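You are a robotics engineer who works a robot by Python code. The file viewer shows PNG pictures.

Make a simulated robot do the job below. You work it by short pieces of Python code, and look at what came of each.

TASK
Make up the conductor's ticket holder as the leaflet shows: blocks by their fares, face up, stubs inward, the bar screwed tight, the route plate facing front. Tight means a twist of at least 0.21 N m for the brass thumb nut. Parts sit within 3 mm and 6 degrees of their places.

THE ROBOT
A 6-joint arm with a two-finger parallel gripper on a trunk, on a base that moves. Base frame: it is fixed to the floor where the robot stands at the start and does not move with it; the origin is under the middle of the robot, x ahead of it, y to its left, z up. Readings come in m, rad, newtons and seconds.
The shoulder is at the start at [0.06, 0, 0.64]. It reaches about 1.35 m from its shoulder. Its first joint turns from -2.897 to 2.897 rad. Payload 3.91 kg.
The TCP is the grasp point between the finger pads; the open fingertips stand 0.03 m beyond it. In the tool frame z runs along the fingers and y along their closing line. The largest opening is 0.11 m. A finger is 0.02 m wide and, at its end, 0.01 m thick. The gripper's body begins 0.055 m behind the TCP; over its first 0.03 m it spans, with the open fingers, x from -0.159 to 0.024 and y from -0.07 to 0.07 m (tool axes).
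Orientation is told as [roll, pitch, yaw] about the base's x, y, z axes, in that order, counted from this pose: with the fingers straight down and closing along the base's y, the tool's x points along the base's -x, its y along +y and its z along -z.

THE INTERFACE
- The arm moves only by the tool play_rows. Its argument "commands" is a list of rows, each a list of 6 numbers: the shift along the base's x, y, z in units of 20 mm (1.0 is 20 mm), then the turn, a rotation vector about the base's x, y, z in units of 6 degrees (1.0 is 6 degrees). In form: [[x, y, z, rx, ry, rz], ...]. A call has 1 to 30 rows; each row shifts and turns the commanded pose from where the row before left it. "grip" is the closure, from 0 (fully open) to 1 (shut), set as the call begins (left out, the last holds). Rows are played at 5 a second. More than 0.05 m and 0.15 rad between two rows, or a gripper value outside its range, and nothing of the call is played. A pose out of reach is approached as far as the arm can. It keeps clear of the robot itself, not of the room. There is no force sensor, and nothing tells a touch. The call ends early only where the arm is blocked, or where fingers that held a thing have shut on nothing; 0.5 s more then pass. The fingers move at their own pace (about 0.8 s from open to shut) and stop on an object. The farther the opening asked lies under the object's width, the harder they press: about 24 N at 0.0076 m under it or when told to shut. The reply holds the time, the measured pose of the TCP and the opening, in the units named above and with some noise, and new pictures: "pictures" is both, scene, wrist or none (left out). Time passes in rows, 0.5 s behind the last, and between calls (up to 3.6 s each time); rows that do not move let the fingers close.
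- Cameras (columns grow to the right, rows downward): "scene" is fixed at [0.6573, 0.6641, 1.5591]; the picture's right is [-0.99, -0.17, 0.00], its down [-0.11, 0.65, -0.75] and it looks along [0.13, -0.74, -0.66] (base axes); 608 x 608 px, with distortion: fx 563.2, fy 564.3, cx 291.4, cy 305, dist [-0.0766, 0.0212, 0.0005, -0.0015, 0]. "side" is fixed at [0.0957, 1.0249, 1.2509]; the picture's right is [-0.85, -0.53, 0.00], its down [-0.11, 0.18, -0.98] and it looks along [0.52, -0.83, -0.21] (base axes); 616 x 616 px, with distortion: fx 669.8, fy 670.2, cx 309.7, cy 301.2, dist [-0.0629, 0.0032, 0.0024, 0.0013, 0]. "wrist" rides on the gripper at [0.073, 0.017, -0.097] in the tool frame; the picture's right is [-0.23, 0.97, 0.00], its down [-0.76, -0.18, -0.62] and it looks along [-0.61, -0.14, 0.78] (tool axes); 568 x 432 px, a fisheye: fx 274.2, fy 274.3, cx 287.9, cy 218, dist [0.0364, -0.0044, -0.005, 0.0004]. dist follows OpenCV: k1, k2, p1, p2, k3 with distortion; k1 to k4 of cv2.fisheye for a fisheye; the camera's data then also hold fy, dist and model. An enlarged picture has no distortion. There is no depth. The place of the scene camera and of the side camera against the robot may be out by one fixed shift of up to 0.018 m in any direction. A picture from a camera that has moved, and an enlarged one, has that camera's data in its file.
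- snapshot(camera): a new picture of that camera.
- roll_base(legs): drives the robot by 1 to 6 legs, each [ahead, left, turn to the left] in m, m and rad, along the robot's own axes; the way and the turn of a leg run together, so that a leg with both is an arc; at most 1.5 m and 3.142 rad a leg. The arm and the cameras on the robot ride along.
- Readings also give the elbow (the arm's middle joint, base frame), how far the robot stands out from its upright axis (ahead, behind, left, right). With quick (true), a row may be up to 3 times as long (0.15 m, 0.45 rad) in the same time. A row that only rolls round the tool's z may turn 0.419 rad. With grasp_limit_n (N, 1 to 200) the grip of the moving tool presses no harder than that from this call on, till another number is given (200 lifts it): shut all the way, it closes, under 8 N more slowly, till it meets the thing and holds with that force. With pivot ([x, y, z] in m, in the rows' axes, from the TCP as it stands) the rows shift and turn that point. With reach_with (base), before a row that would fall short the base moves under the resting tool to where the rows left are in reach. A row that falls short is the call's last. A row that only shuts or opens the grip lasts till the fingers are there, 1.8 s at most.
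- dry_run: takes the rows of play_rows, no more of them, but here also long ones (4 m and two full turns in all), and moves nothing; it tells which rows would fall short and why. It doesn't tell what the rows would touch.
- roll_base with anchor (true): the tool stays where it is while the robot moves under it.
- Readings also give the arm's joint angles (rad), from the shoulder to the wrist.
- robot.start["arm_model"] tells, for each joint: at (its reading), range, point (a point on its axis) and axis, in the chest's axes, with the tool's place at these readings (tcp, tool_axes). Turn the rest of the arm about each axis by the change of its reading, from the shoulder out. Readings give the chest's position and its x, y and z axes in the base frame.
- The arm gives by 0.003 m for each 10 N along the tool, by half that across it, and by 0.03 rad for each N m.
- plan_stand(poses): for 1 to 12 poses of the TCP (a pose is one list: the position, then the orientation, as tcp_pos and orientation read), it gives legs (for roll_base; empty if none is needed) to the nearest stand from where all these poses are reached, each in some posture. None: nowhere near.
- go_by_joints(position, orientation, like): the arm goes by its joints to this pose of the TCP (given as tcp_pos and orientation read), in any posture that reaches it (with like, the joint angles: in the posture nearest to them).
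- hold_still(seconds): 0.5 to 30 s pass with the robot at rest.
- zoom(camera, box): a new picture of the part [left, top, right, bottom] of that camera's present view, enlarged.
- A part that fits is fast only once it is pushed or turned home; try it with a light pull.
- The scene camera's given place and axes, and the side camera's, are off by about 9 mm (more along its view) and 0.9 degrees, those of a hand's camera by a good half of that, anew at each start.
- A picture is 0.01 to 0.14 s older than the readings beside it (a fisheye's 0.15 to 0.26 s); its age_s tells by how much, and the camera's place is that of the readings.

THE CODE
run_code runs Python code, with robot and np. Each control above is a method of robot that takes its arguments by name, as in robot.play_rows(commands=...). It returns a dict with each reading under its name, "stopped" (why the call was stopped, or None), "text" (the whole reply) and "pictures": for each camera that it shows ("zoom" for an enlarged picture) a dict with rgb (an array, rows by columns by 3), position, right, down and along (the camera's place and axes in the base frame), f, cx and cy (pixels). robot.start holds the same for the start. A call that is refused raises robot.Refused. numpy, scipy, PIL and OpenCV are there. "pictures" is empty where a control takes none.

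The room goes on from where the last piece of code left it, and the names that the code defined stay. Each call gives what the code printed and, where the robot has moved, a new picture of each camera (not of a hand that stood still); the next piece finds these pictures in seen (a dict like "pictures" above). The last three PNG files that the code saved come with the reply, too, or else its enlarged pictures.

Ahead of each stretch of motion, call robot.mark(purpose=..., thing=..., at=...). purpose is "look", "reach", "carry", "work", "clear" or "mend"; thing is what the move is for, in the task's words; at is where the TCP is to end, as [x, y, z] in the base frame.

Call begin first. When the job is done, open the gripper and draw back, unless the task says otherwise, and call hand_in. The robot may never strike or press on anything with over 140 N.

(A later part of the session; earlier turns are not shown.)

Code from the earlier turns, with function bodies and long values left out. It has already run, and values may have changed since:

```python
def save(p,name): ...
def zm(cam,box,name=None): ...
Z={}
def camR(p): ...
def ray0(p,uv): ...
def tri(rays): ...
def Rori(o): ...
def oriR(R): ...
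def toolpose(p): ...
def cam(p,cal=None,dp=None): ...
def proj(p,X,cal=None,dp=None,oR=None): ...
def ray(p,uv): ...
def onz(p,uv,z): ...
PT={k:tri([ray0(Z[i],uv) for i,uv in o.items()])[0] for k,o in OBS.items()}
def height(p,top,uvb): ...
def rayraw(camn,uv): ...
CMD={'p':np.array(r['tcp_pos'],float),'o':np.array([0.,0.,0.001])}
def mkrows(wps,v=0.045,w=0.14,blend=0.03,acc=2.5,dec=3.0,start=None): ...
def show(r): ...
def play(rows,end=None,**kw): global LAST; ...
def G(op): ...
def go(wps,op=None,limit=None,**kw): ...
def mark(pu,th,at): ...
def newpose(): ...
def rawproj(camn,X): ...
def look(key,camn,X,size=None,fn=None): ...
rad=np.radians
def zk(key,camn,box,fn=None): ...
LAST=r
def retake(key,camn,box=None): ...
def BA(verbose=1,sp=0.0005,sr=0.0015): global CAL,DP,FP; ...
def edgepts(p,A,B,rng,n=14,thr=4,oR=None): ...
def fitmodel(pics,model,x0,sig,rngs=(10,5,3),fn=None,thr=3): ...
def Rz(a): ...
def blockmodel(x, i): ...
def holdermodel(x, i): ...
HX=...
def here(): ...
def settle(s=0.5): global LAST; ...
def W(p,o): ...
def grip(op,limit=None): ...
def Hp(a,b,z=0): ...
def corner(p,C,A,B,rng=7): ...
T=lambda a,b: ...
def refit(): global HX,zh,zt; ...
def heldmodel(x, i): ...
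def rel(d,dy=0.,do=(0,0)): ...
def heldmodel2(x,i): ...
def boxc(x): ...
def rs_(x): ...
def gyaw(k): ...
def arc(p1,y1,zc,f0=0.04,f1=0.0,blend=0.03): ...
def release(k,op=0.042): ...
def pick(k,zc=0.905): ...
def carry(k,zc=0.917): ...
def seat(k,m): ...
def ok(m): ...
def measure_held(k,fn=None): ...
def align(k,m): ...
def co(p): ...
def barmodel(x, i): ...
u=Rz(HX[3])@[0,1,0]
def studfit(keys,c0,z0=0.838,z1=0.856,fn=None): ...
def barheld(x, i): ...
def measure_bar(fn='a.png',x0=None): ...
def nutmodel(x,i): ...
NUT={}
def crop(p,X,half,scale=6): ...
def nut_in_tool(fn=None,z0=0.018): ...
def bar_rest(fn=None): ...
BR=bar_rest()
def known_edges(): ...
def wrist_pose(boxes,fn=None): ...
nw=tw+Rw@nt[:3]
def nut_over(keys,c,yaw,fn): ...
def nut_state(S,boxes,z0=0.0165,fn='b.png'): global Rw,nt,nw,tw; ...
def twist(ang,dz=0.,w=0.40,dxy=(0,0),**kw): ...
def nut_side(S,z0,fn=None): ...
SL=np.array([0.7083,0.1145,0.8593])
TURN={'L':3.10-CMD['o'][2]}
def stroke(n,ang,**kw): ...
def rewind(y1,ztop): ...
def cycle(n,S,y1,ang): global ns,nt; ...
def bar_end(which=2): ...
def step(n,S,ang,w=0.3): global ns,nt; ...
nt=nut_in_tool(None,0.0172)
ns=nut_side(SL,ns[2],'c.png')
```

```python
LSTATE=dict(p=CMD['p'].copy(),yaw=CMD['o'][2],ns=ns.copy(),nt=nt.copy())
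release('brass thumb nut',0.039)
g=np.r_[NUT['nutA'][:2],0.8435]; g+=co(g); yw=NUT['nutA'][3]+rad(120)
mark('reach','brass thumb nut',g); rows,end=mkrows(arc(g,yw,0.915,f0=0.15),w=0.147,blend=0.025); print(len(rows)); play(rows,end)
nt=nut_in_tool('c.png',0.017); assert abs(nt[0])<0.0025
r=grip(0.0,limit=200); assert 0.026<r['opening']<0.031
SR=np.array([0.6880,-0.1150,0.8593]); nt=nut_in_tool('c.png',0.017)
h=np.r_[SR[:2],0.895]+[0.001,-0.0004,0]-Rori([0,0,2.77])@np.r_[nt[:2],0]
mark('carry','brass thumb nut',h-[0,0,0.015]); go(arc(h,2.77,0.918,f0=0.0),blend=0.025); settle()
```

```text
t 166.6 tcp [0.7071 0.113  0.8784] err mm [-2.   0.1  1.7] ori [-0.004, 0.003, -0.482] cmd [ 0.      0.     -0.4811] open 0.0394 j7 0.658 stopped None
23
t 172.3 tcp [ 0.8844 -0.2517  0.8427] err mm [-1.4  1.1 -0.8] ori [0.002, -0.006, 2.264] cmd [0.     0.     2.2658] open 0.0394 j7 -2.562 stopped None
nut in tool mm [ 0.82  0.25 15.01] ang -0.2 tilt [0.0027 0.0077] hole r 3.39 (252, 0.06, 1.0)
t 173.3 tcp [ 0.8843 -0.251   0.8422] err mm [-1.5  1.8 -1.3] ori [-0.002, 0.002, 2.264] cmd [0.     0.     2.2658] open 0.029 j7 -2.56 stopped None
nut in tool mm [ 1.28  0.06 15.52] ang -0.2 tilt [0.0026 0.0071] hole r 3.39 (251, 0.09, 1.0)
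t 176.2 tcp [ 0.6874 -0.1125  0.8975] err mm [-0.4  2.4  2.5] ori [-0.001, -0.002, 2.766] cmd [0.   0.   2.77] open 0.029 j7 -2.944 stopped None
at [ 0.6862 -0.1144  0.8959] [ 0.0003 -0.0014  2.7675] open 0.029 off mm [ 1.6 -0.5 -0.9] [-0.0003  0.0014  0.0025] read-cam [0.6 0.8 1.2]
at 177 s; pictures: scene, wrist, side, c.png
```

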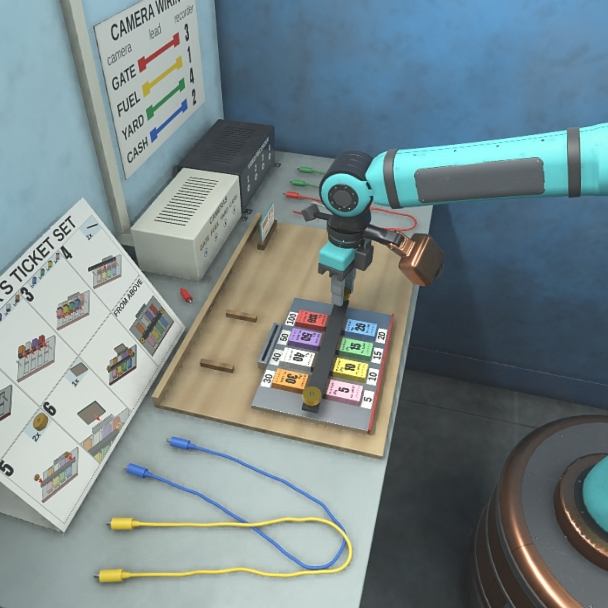

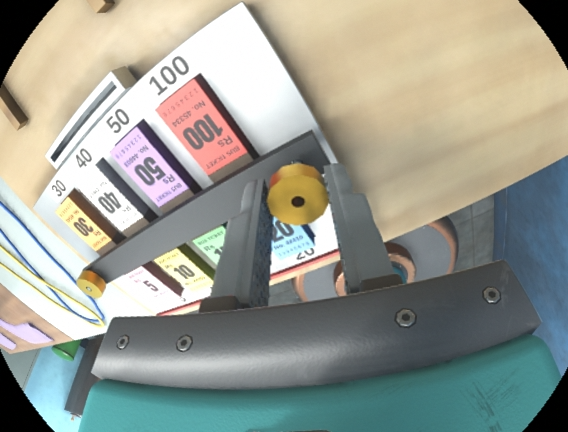

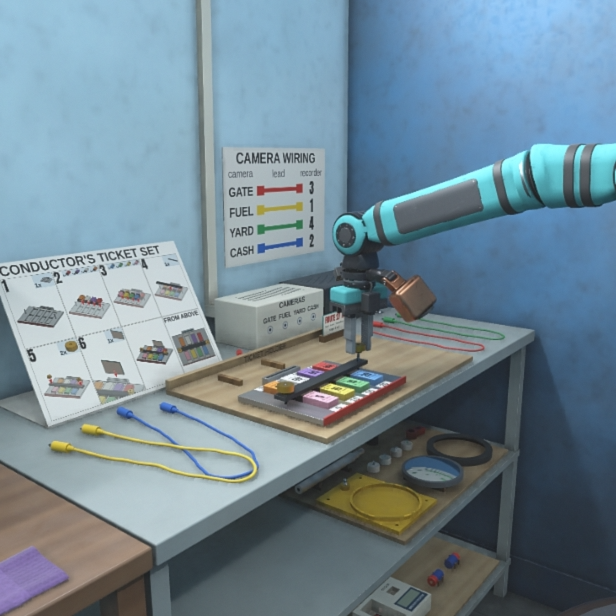

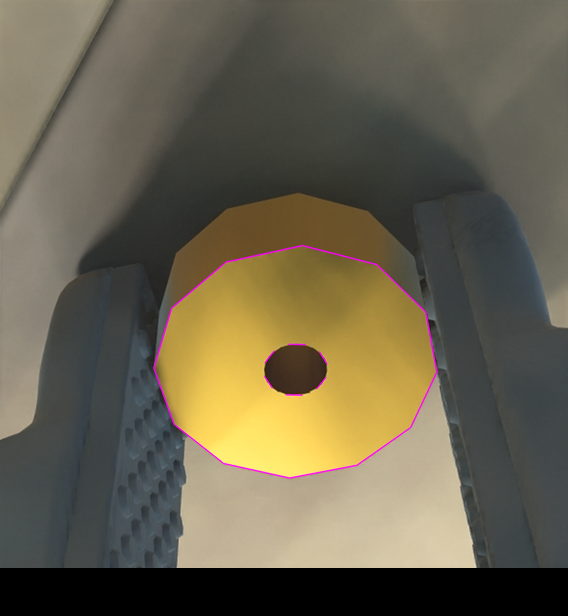

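```python
def holder_now(fn=None):
    p=zk('sH','scene',[245,285,405,445])
    def md(x,i):
        E=holdermodel(np.r_[x[:2],HX[2],x[2],HX[4:]],0); return [e for j,e in enumerate(E) if (j//4)%2==1]
    x0=np.r_[HX[:2],HX[3]]
    x,e=fitmodel([p],md,x0,[.003,.003,.03],rngs=(5,3,2),fn=fn); xr,_=fitmodel([Z['s4']],md,x0,[.003,.003,.03],rngs=(5,3,2))
    print('holder moved mm',np.round((x-xr)[:2]*1000,2),'deg',np.degrees((x-xr)[2]).round(3),e); return x-xr
holder_now()
BOXR=[[150,60,330,240],[50,110,190,250]]
d=nut_state(SR,BOXR,0.0155); save(Z['dx'],'a.png'); print(proj(Z['dx'],np.r_[SR[:2],0.85]),CMD)
```

```text
holder moved mm [-0.21 -0.41] deg 0.061 (448, 0.08, 1.0)
nut in tool mm [ 1.3   0.06 15.49] ang -0.4 tilt [0.0019 0.0082] hole r 3.39 (246, 0.12, 0.97)
tool by wrist [ 0.686  -0.1126  0.8949] [-0.0044  0.0055  2.7652] (351, 0.35, 0.84)
nut top [ 0.6872 -0.1132  0.8794] need mm [ 0.76 -1.85]
[310.1529 353.6095] {'p': array([ 0.6878, -0.1149,  0.895 ]), 'o': array([0.  , 0.  , 2.77])}
at 177 s; pictures: b.png, a.png
```

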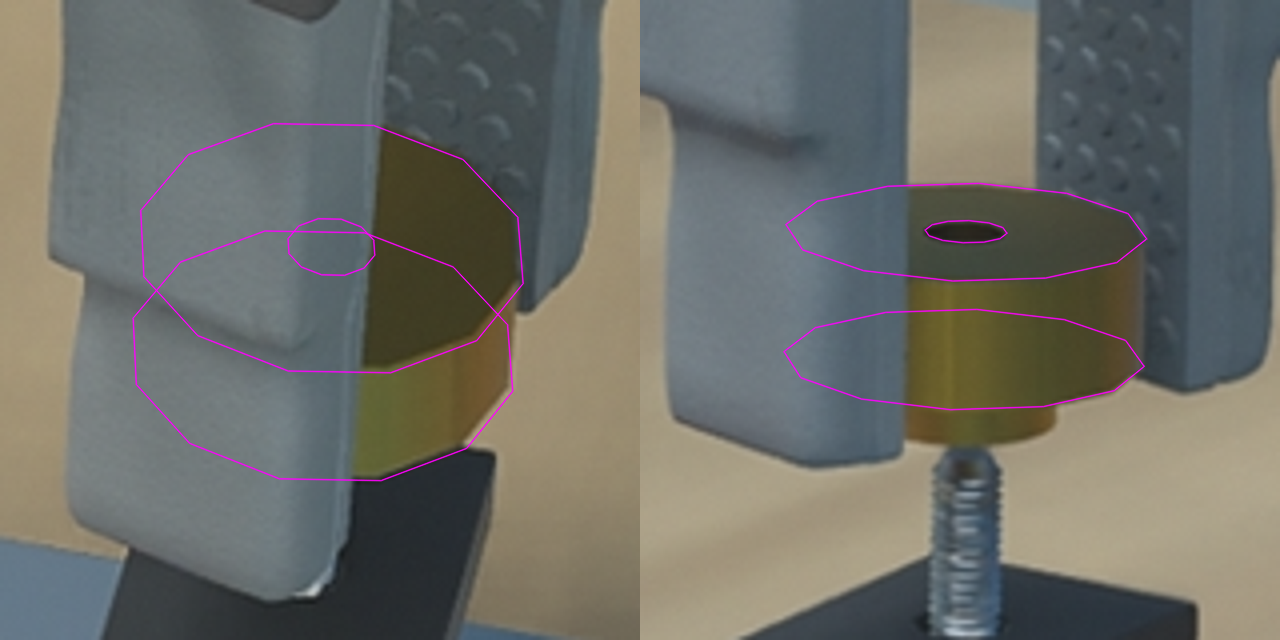

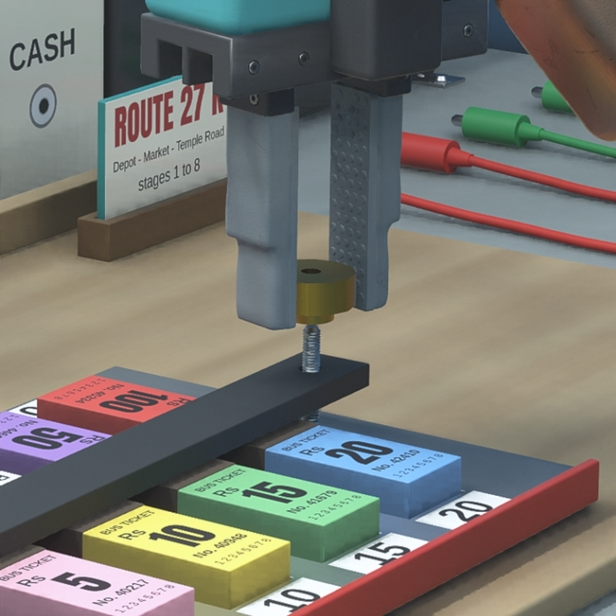

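```python
go([rel([0.0007,-0.0017,-0.0022])],v=0.008); settle(); d=nut_state(SR,BOXR,0.0155,'c.png')
if np.linalg.norm(d)<0.0011:
    dz=0.8636-0.0012-nw[2]
    go([rel([d[0]*0.7,d[1]*0.7,-0.002]),rel([d[0]*0.7,d[1]*0.7,dz])],v=0.004,blend=0.001); settle(); d=nut_state(SR,BOXR,0.0155); print(CMD)
```

```text
t 177.4 tcp [ 0.6875 -0.1137  0.8929] err mm [-1.   2.9  0.1] ori [-0.001, -0.002, 2.766] cmd [0.   0.   2.77] open 0.029 j7 -2.948 stopped None
at [ 0.6864 -0.1157  0.8932] [-0.0006 -0.0021  2.767 ] open 0.029 off mm [ 2.1 -0.8 -0.4] [0.0006 0.0021 0.003 ] read-cam [ 1.   2.  -0.4]
nut in tool mm [ 1.29  0.07 15.5 ] ang -0.4 tilt [0.0016 0.0086] hole r 3.39 (246, 0.09, 0.96)
tool by wrist [ 0.6871 -0.1145  0.8919] [-0.004   0.0046  2.7652] (330, 0.34, 0.86)
nut top [ 0.6883 -0.1151  0.8764] need mm [-0.33  0.05]
t 179.3 tcp [ 0.6889 -0.1137  0.8795] err mm [0.6 2.8 0.7] ori [-0.001, -0.002, 2.766] cmd [0.   0.   2.77] open 0.029 j7 -2.948 stopped None
at [ 0.6873 -0.1158  0.8803] [ 0.0001 -0.0023  2.769 ] open 0.029 off mm [ 1.  -0.7 -1.5] [-0.0001  0.0023  0.001 ] read-cam [ 1.6  2.  -0.8]
nut in tool mm [ 1.23  0.05 15.51] ang -0.2 tilt [0.001  0.0053] hole r 3.39 (242, 0.1, 0.97)
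tool by wrist [ 0.6868 -0.1143  0.8788] [-0.0043  0.0031  2.7644] (292, 0.33, 0.86)
nut top [ 0.688  -0.1148  0.8633] need mm [-0.02 -0.21]
{'p': array([ 0.6883, -0.1165,  0.8788]), 'o': array([0.  , 0.  , 2.77])}
at 180 s; pictures: scene, wrist, side, c.png, b.png
```

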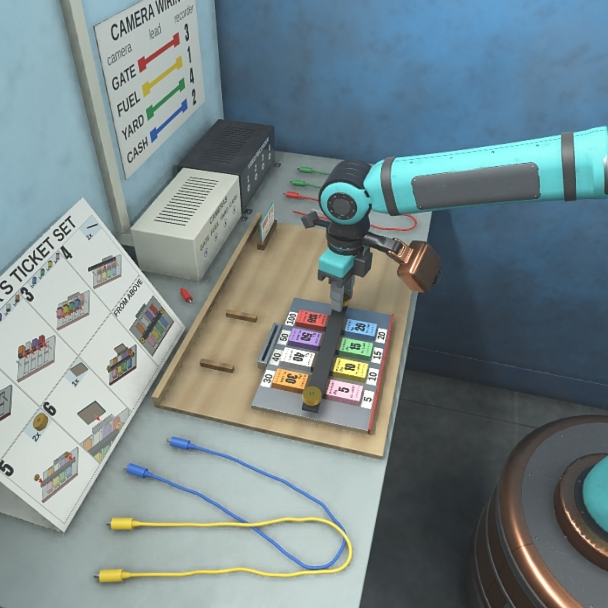

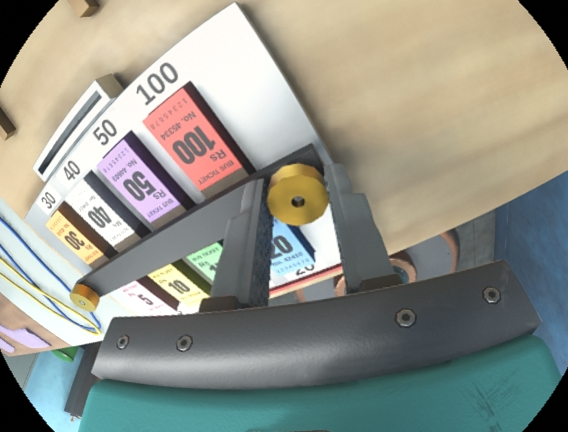

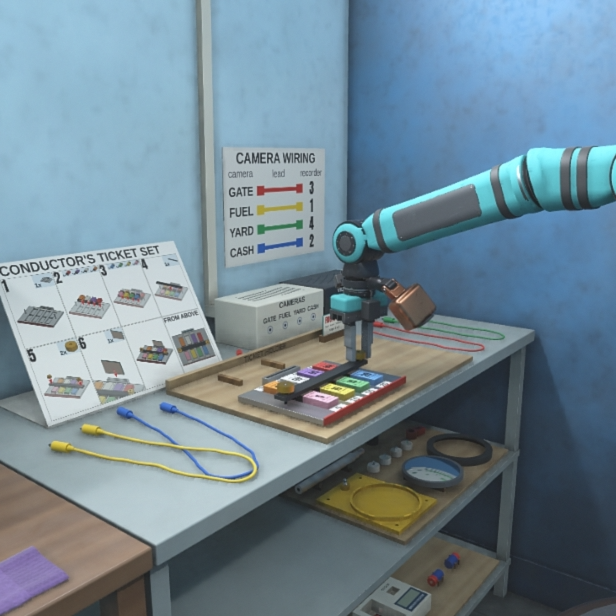

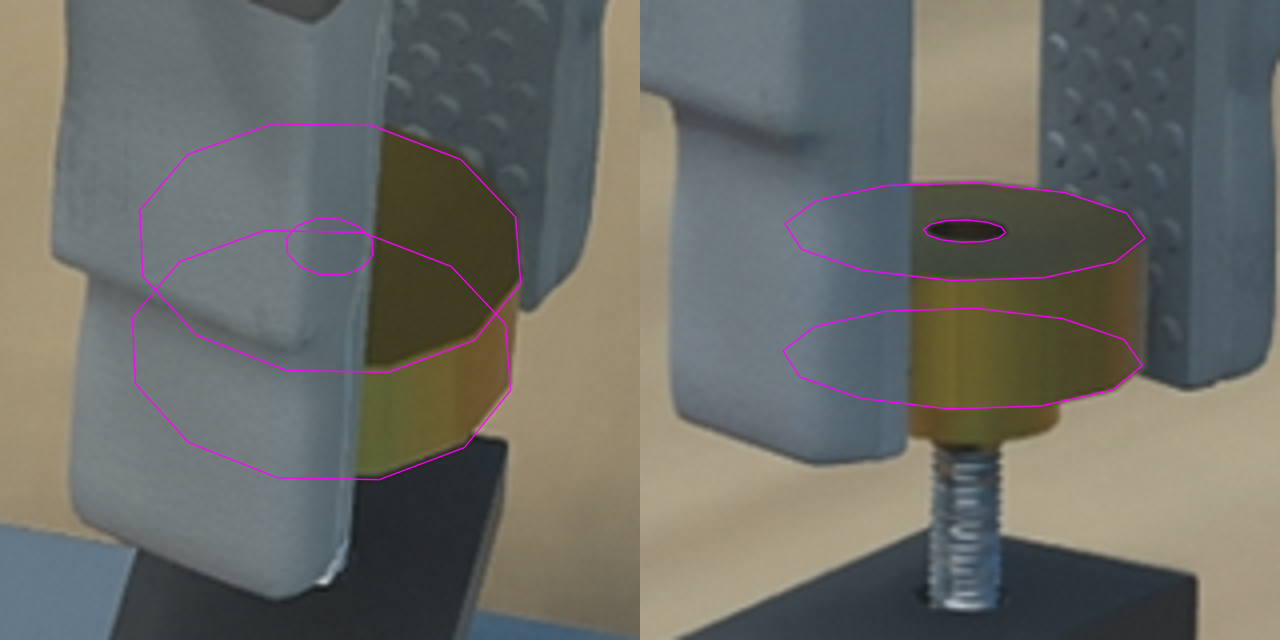

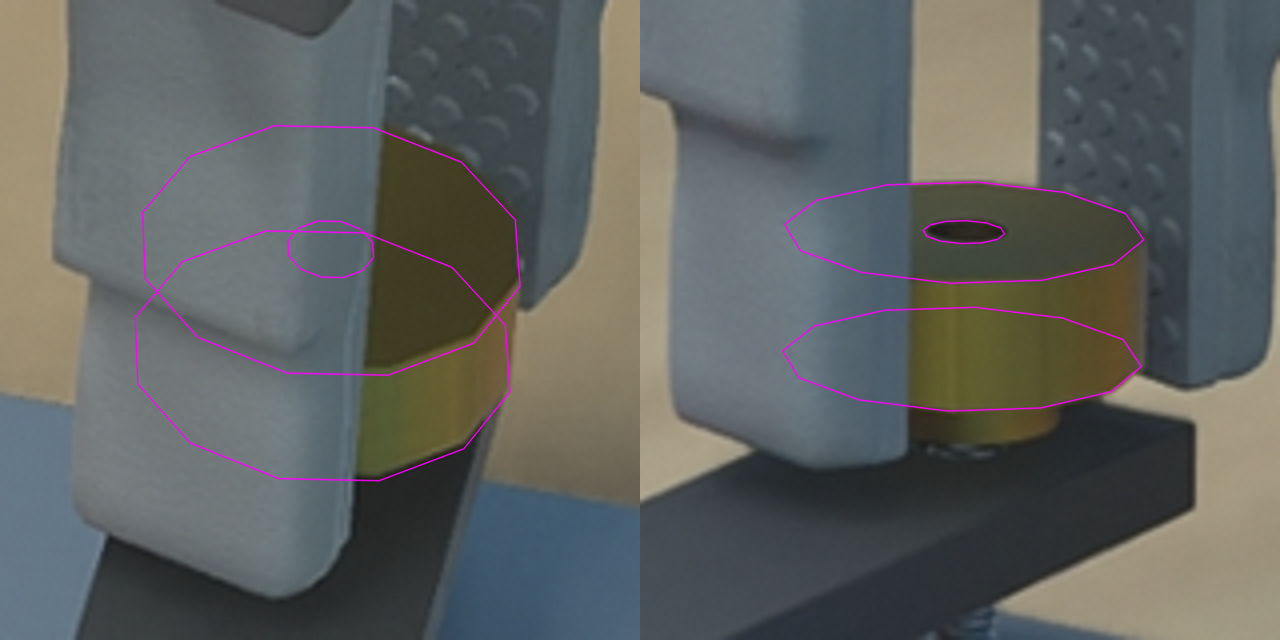

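```python
def twist(ang,dz=0.,w=0.40,dxy=(0,0),ecc=0.,**kw):
    rows,end=mkrows([rel([dxy[0],dxy[1],dz],ang)],w=w,acc=1.6,dec=1.2)
    y=CMD['o'][2]
    for r_ in rows:
        y2=y+rad(6*r_[5]); d=-(Rori([0,0,y2])-Rori([0,0,y]))@[ecc,0,0]; y=y2
        r_[0]+=float(d[0]/0.02); r_[1]+=float(d[1]/0.02); end[:2]+=d[:2]
    return play(rows,end,**kw)
SR=np.array([0.6879,-0.1154,0.8593]); TURN['R']=0
ns=nut_side(SR,0.8634); z0=ns[2]
mark('work','brass thumb nut',CMD['p'])
stroke('R',5.88,ecc=0.0009,grip=1.0,grasp_limit_n=10); nt=nut_in_tool('a.png',0.0155); ns=nut_side(SR,ns[2],'b.png'); print(z0-ns[2],CMD,bar_end()); holder_now()
```

```text
nut top by side [ 0.688  -0.1154  0.8633] (188, 0.15, 0.99) nut yaw 2.769429871338392
t 183.7 tcp [ 0.6879 -0.1157  0.8788] err mm [-0.3  1.2  1. ] ori [0.004, 0.0, -3.104] cmd [ 0.    0.   -3.11] open 0.0296 j7 2.923 stopped None
nut in tool mm [ 1.25  0.07 15.33] ang -0.7 tilt [0.004  0.0023] hole r 3.39 (251, 0.1, 0.98)
nut top by side [ 0.688  -0.1154  0.8624] (131, 0.35, 0.76) nut yaw -3.090924319543336
0.0009033801945870223 {'p': array([ 0.6882, -0.1169,  0.8778]), 'o': array([ 0.  ,  0.  , -3.11])} [0.13 1.15]
holder moved mm [-0.1  -0.56] deg 0.116 (448, 0.07, 1.0)
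at 184 s; pictures: scene, wrist, side, a.png, b.png
```

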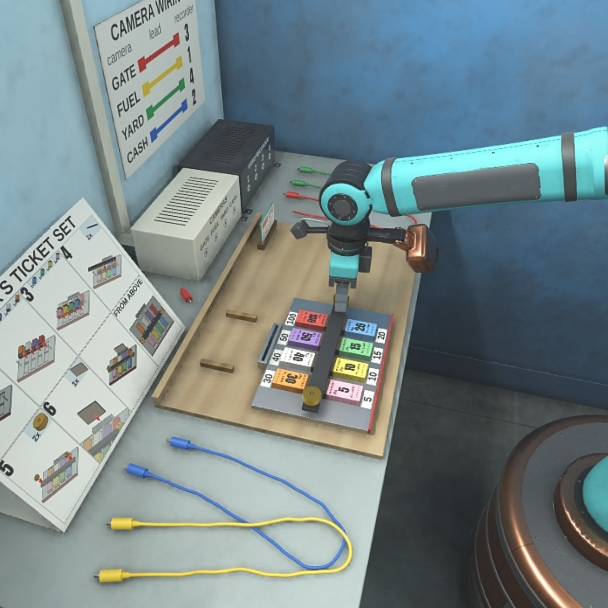

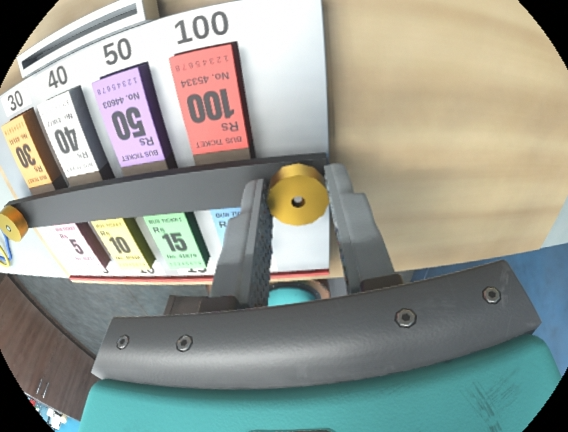

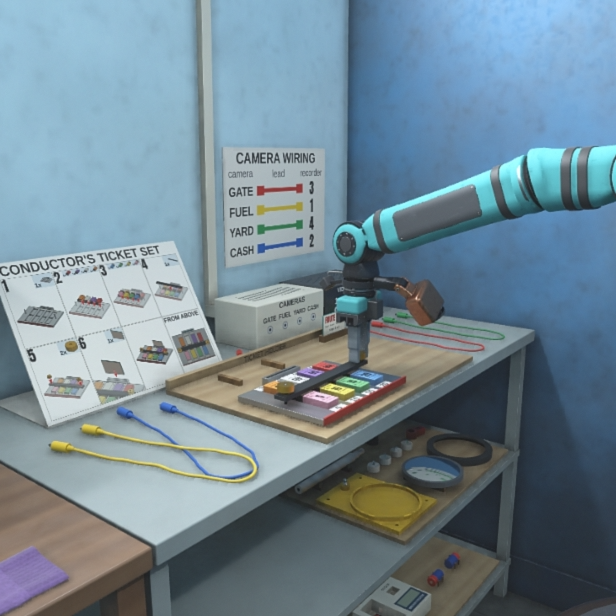

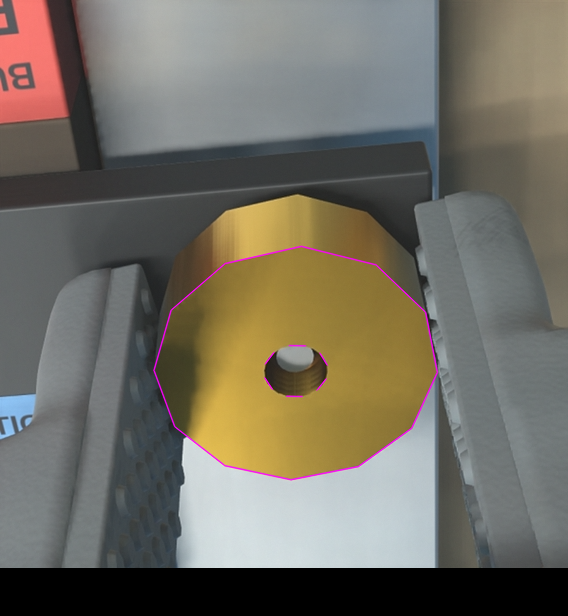

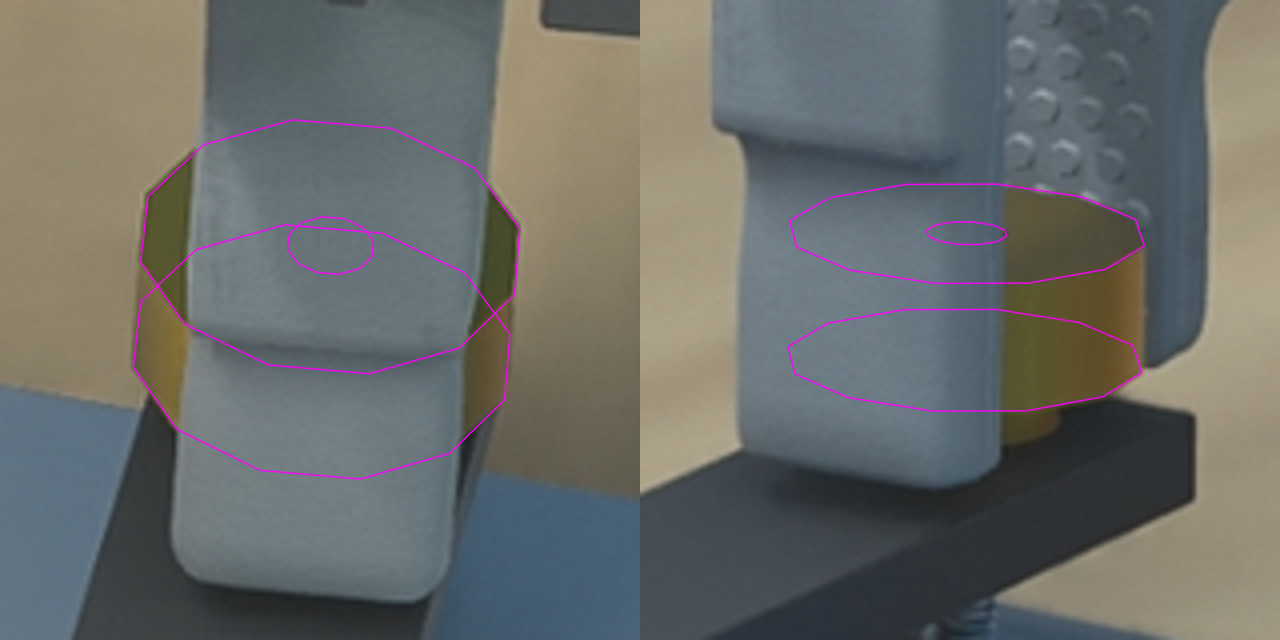

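```python
grip(0.039); twist(5.89,ns[2]+0.0170-CMD['p'][2],w=0.41,dxy=(0.0009,0.0001)); nt=nut_in_tool('a.png',0.017); ns=nut_side(SR,ns[2],'b.png')
```

```text
t 184.3 tcp [ 0.6875 -0.1159  0.8771] err mm [-0.7  1.  -0.7] ori [0.002, 0.001, -3.109] cmd [ 0.    0.   -3.11] open 0.0395 j7 2.927 stopped None
t 188.2 tcp [ 0.6897 -0.1158  0.8786] err mm [ 0.6  1.  -0.8] ori [-0.002, 0.0, 2.778] cmd [0.   0.   2.78] open 0.0395 j7 -2.962 stopped None
nut in tool mm [-0.63 -0.42 15.28] ang 5.4 tilt [-0.0037  0.0021] hole r 3.39 (252, 0.08, 1.0)
nut top by side [ 0.688  -0.1154  0.8623] (221, 0.11, 0.94) nut yaw 2.683723017115602
at 188 s; pictures: scene, wrist, side, a.png, b.png
```

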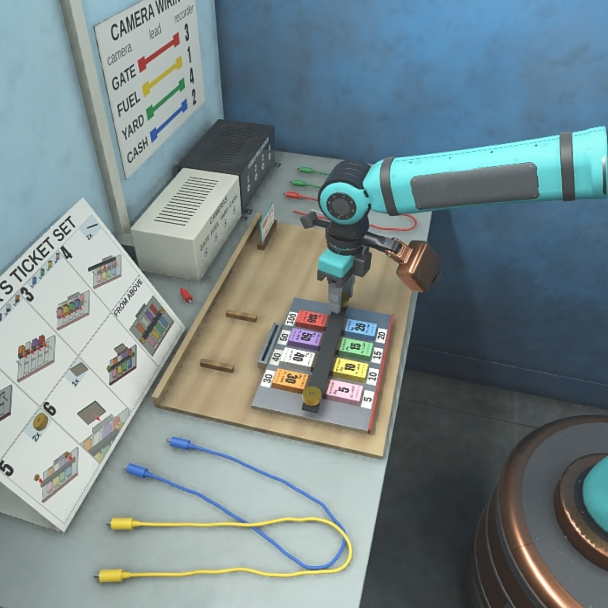

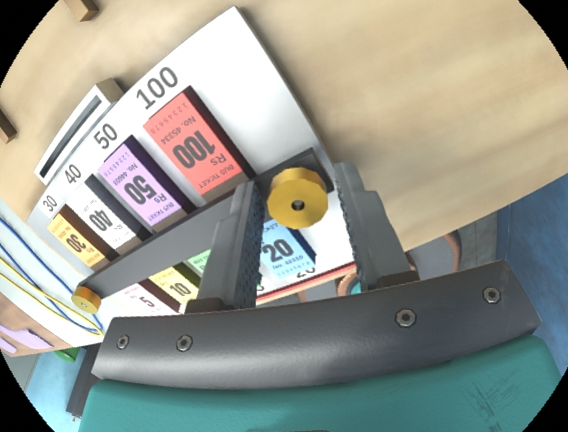

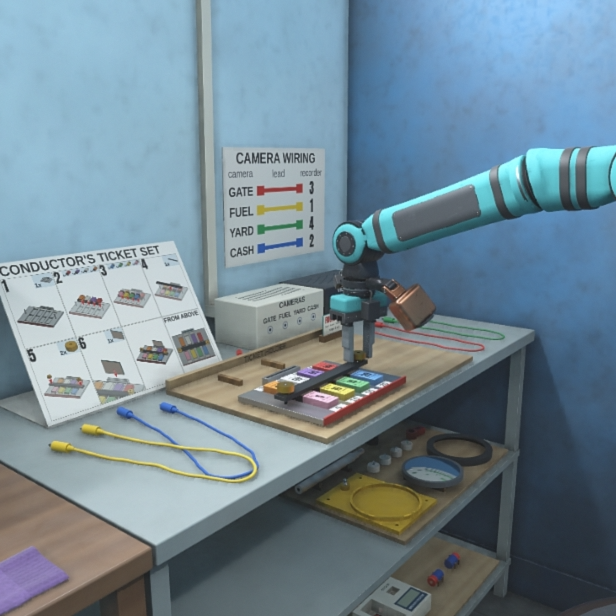

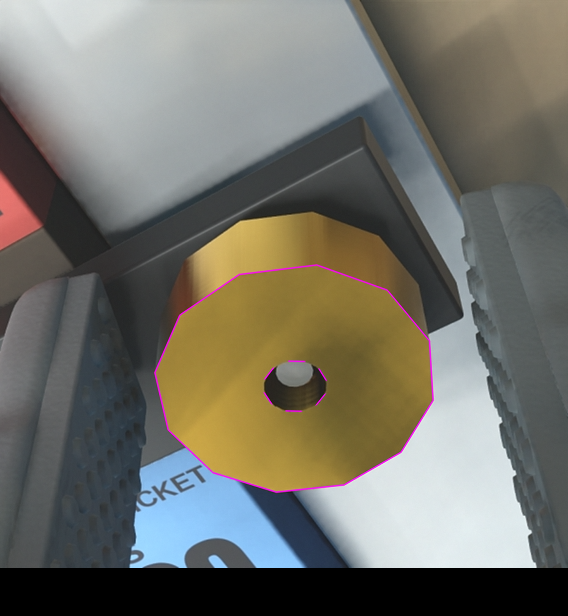

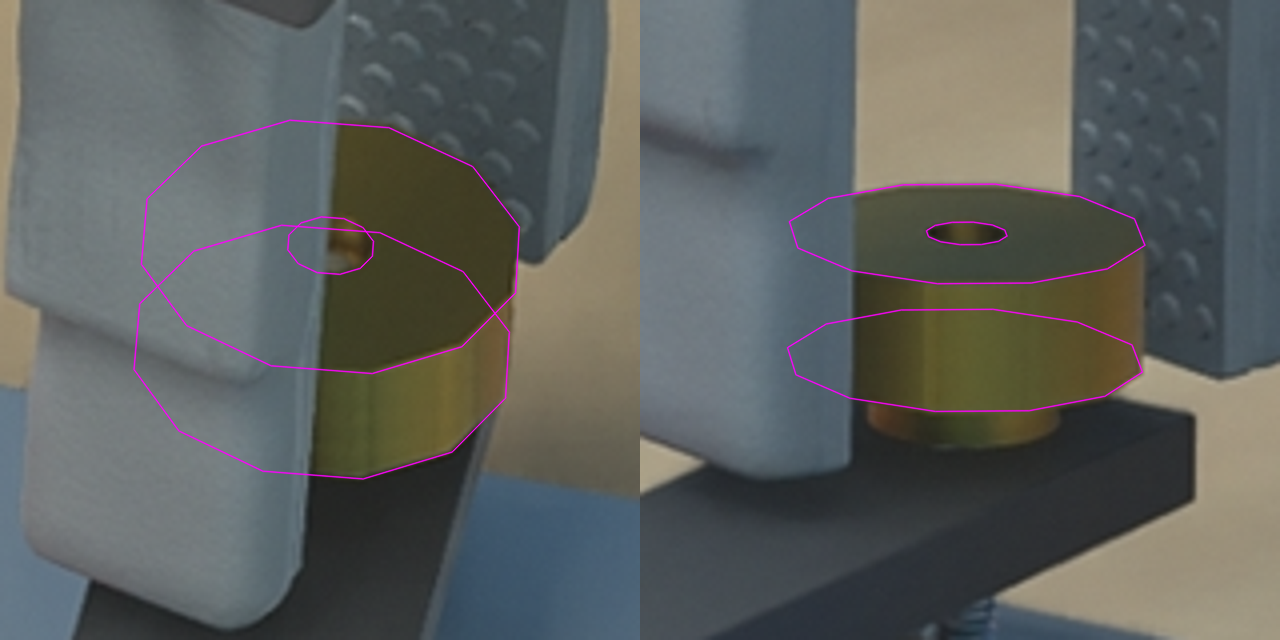

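```python
def rewind(y1,ztop):
    grip(0.039); twist(y1-CMD['o'][2],ztop+0.0182-CMD['p'][2],w=0.41)
dd=np.array([-0.0006,0.0005,0.001])
play([[float(v) for v in np.r_[dd/0.02,0,0,0]],[0.]*6,[0.]*6],np.r_[CMD['p']+dd,CMD['o']],grip=1.0); assert LAST['opening']<0.0305
nt=nut_in_tool(None,0.0165); stroke('R',5.89); nt=nut_in_tool('a.png',0.0165); ns=nut_side(SR,ns[2],'b.png')
for i in range(2):
    okk=cycle('R',SR,-3.11+rad(315),rad(315)); print(bar_end())
    if not okk: break
holder_now()
```

```text
t 189.0 tcp [ 0.6879 -0.1157  0.8812] err mm [-0.6  0.6  0.8] ori [-0.001, -0.003, 2.779] cmd [0.   0.   2.78] open 0.0275 j7 -2.96 stopped None
nut in tool mm [-0.13 -0.   16.95] ang 6.3 tilt [-0.0015  0.0033] hole r 3.4 (243, 0.12, 0.97)
t 192.9 tcp [ 0.6892 -0.1145  0.8792] err mm [ 0.7  1.8 -0.2] ori [0.003, 0.002, -3.106] cmd [ 0.    0.   -3.11] open 0.0274 j7 2.927 stopped None
nut in tool mm [ 0.2   0.09 16.81] ang 6.9 tilt [0.0024 0.0009] hole r 3.38 (234, 0.11, 0.9)
nut top by side [ 0.6881 -0.1154  0.8614] (132, 0.19, 0.88) nut yaw -3.2270838644584208
t 193.4 tcp [ 0.6882 -0.1145  0.8783] err mm [-0.3  1.8 -1.1] ori [0.003, 0.0, -3.106] cmd [ 0.    0.   -3.11] open 0.0397 j7 2.927 stopped None
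t 197.1 tcp [ 0.6884 -0.1142  0.8779] err mm [-0.1  2.1 -1.4] ori [0.002, -0.005, 2.388] cmd [0.     0.     2.3878] open 0.0397 j7 -2.571 stopped None
t 198.0 tcp [ 0.6887 -0.1145  0.8784] err mm [ 0.2  1.8 -0.9] ori [0.0, -0.003, 2.388] cmd [0.     0.     2.3878] open 0.0277 j7 -2.571 stopped None
nut in tool mm [ 0.37  0.07 16.04] ang -8.0 tilt [-0.0015  0.0086] hole r 3.36 (239, 0.18, 0.91)
nut top by side [ 0.6881 -0.1154  0.8614] (218, 0.12, 0.94) nut yaw 2.5276948059566586
t 201.8 tcp [ 0.6886 -0.1144  0.8775] err mm [ 0.1  1.9 -0.9] ori [0.001, 0.001, -3.108] cmd [ 0.    0.   -3.11] open 0.0276 j7 2.927 stopped None
nut in tool mm [ 0.42  0.08 16.02] ang 22.1 tilt [-0.0009  0.0035] hole r 3.38 (239, 0.12, 0.94)
nut top by side [ 0.688  -0.1154  0.8606] (96, 0.17, 0.83) nut yaw -3.494579636916764
== slip deg 0.2 down mm 0.82 turns 2.748253680191608
[-0.72  0.75]
t 202.5 tcp [ 0.6894 -0.114   0.8776] err mm [ 0.9  2.3 -0.8] ori [0.0, -0.001, -3.11] cmd [ 0.    0.   -3.11] open 0.0398 j7 2.927 stopped None
t 206.1 tcp [ 0.6892 -0.1144  0.878 ] err mm [ 0.7  1.9 -0.5] ori [-0.002, -0.004, 2.387] cmd [0.     0.     2.3878] open 0.0398 j7 -2.571 stopped None
t 207.0 tcp [ 0.6884 -0.1154  0.8777] err mm [-0.1  0.9 -0.8] ori [-0.001, -0.006, 2.387] cmd [0.     0.     2.3878] open 0.0276 j7 -2.571 stopped None
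nut in tool mm [-0.07 -0.06 15.73] ang 7.0 tilt [0.0001 0.008 ] hole r 3.38 (246, 0.09, 0.98)
nut top by side [ 0.6884 -0.1154  0.8605] (216, 0.23, 0.8) nut yaw 2.2640676494888057
t 210.7 tcp [ 0.6883 -0.1152  0.8769] err mm [-0.2  1.1 -0.7] ori [0.002, 0.001, -3.108] cmd [ 0.    0.   -3.11] open 0.0276 j7 2.927 stopped None
nut in tool mm [ 0.11  0.07 15.49] ang 6.8 tilt [-0.0001  0.0044] hole r 3.38 (239, 0.11, 0.95)
nut top by side [ 0.6881 -0.1154  0.8596] (121, 0.15, 0.97) nut yaw -3.2274657965169817
== slip deg -0.2 down mm 0.88 turns 3.623253680191608
[-1.06  0.03]
holder moved mm [-0.08 -0.53] deg 0.119 (448, 0.08, 1.0)
at 211 s; pictures: scene, wrist, side, c.png, a.png, b.png
```

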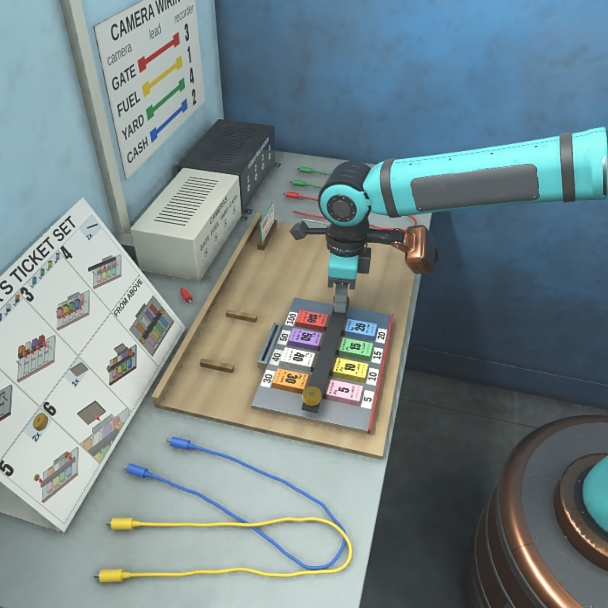

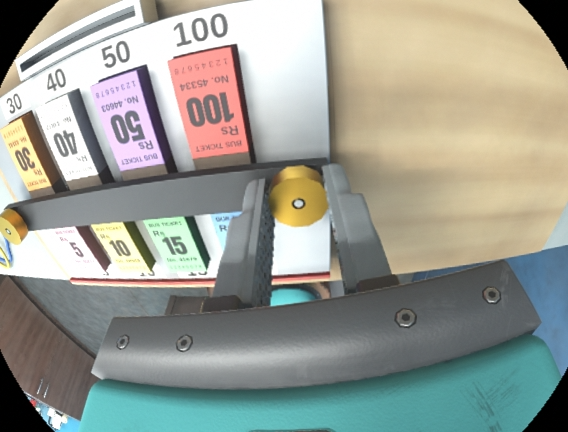

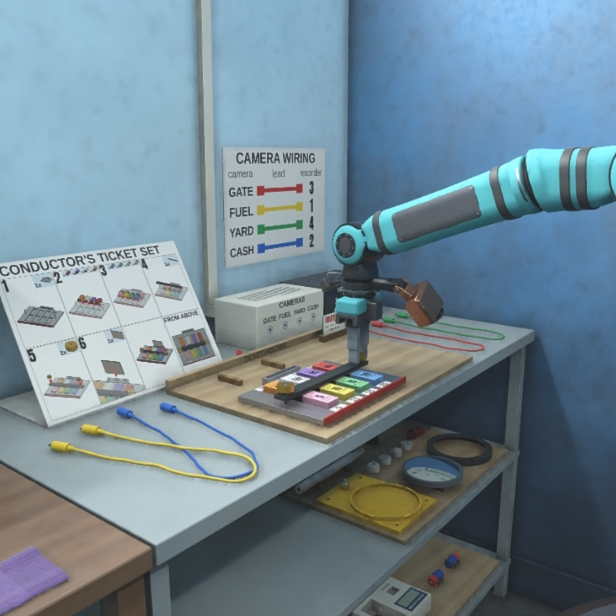

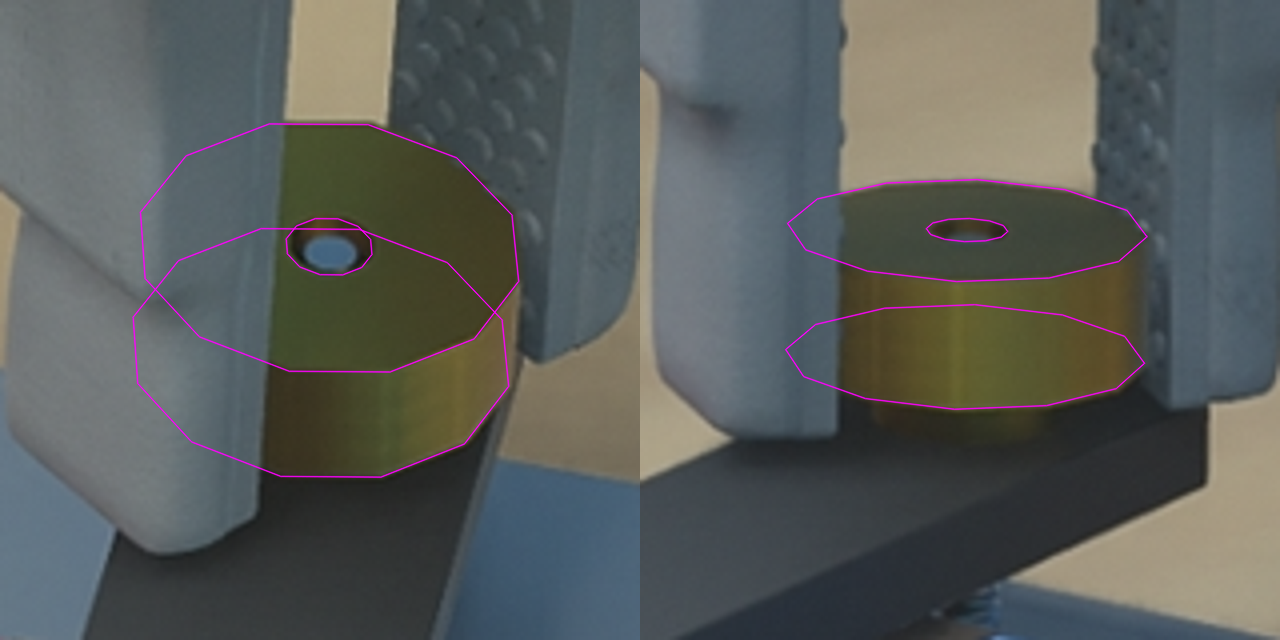

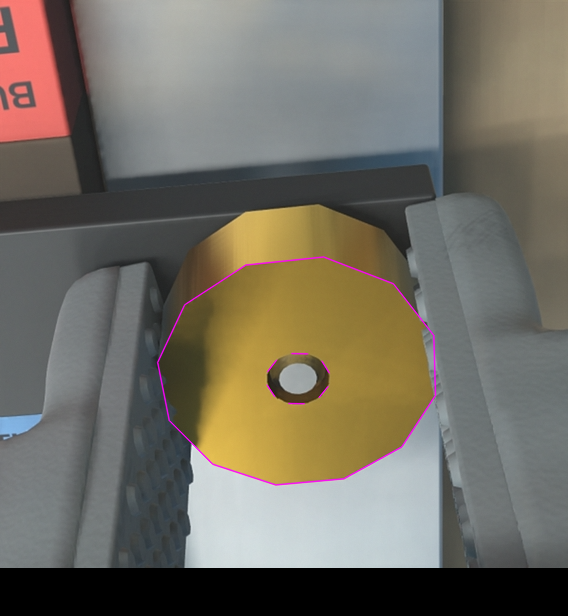

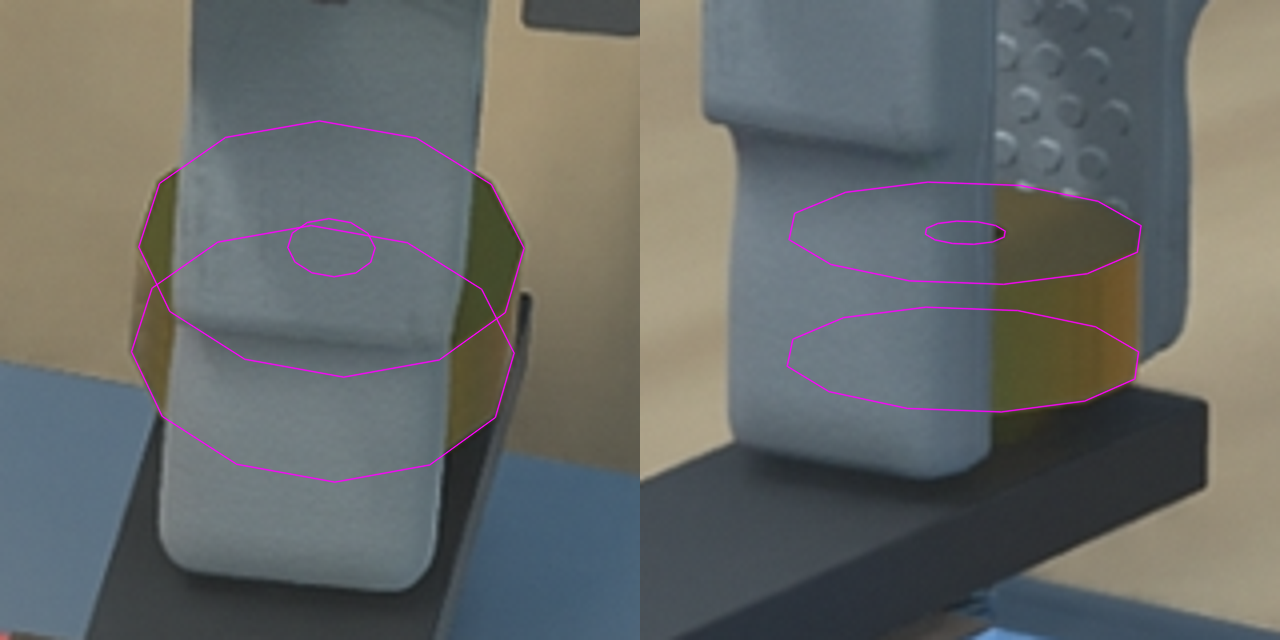

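```python
def other_nut(S):
    p=look('do','side',np.r_[S[:2],0.86]); o,_=cam(p); d=S[:2]-o[:2]; n=np.r_[-d[1],d[0],0]/np.linalg.norm(d)
    md=lambda x,i: nutmodel(np.r_[np.r_[S[:2],x[1]]+n*x[0],0,0.0148],0)+nutmodel(np.r_[np.r_[S[:2],x[1]]+n*x[0],0,0.0034],0)+[(np.r_[S[:2],0.849]+n*(x[0]+s*0.0148),np.r_[S[:2],0.858]+n*(x[0]+s*0.0148)) for s in (1,-1)]
    x,e=fitmodel([p],md,[0,0.8595],[.005,.001],rngs=(10,5,3)); return np.round(x*1000,2),e
print(other_nut(SL))
rewind(-3.11+rad(315),ns[2]+0.0003); grip(0.0); nt=nut_in_tool(None,0.0165); ns=nut_side(SR,ns[2],'c.png'); o0=other_nut(SL)[0]
for i in range(6):
    sl=step('R',SR,rad(40)); on=other_nut(SL); print(on)
    if abs(sl)>0.6 or abs(on[0][0]-o0[0])>0.6: break
```

```text
(array([ -0.27, 859.5 ]), (359, 0.34, 0.82))
t 211.2 tcp [ 0.6881 -0.1155  0.8766] err mm [-0.4  0.8 -1. ] ori [0.002, -0.001, -3.108] cmd [ 0.    0.   -3.11] open 0.0394 j7 2.927 stopped None
t 214.9 tcp [ 0.6881 -0.1156  0.8765] err mm [-0.4  0.7 -1.6] ori [-0.004, 0.001, 2.388] cmd [0.     0.     2.3878] open 0.0394 j7 -2.571 stopped None
t 215.8 tcp [ 0.6881 -0.1154  0.8764] err mm [-0.4  0.9 -1.7] ori [-0.002, -0.004, 2.387] cmd [0.     0.     2.3878] open 0.0276 j7 -2.571 stopped None
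nut in tool mm [ 0.39  0.06 14.98] ang -8.3 tilt [-0.0012  0.0063] hole r 3.39 (239, 0.15, 0.96)
nut top by side [ 0.6881 -0.1154  0.8596] (213, 0.16, 0.92) nut yaw 2.5325689122299835
t 217.2 tcp [ 0.688  -0.1153  0.8764] err mm [-0.5  1.  -1.6] ori [0.0, -0.002, 1.69] cmd [0.     0.     1.6897] open 0.0276 j7 -1.874 stopped None
nut in tool mm [ 0.35  0.07 15.  ] ang -8.3 tilt [0.0006 0.0071] hole r 3.39 (242, 0.13, 0.95)
nut top by side [ 0.688  -0.1154  0.8595] (195, 0.23, 0.94) nut yaw 1.8355296337981937
== turns 3.734 slip deg 0.0 yaw lag 0.0028 open 0.0276 top 0.85952 bar end [-1.13 -0.07]
(array([ -0.25, 859.51]), (357, 0.31, 0.82))
t 218.6 tcp [ 0.6878 -0.1157  0.8762] err mm [-0.7  0.6 -1.7] ori [0.004, -0.001, 0.998] cmd [0.     0.     0.9915] open 0.0276 j7 -1.182 stopped None
nut in tool mm [ 0.33  0.03 15.19] ang -8.7 tilt [0.0042 0.0042] hole r 3.39 (243, 0.11, 0.95)
nut top by side [ 0.688  -0.1154  0.8594] (142, 0.18, 0.96) nut yaw 1.1505456439943589
== turns 3.845 slip deg -0.4 yaw lag 0.0065 open 0.0276 top 0.8594 bar end [-1.06 -0.17]
(array([ -0.3 , 859.52]), (358, 0.29, 0.78))
t 220.2 tcp [ 0.6878 -0.1157  0.8766] err mm [-0.7  0.6 -1.2] ori [0.002, 0.005, 0.302] cmd [0.     0.     0.2934] open 0.0293 j7 -0.482 stopped None
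nut in tool mm [ 0.39  0.1  15.61] ang 5.8 tilt [-0.0003  0.0015] hole r 3.39 (252, 0.08, 0.99)
nut top by side [ 0.688  -0.1154  0.8594] (101, 0.25, 0.7) nut yaw 0.20039574615706907
== turns 3.957 slip deg 14.56 yaw lag 0.0092 open 0.0293 top 0.85943 bar end [-1.07 -0.18]
(array([ -0.32, 859.53]), (359, 0.32, 0.76))
at 220 s; pictures: scene, wrist, side, c.png, a.png, b.png
```

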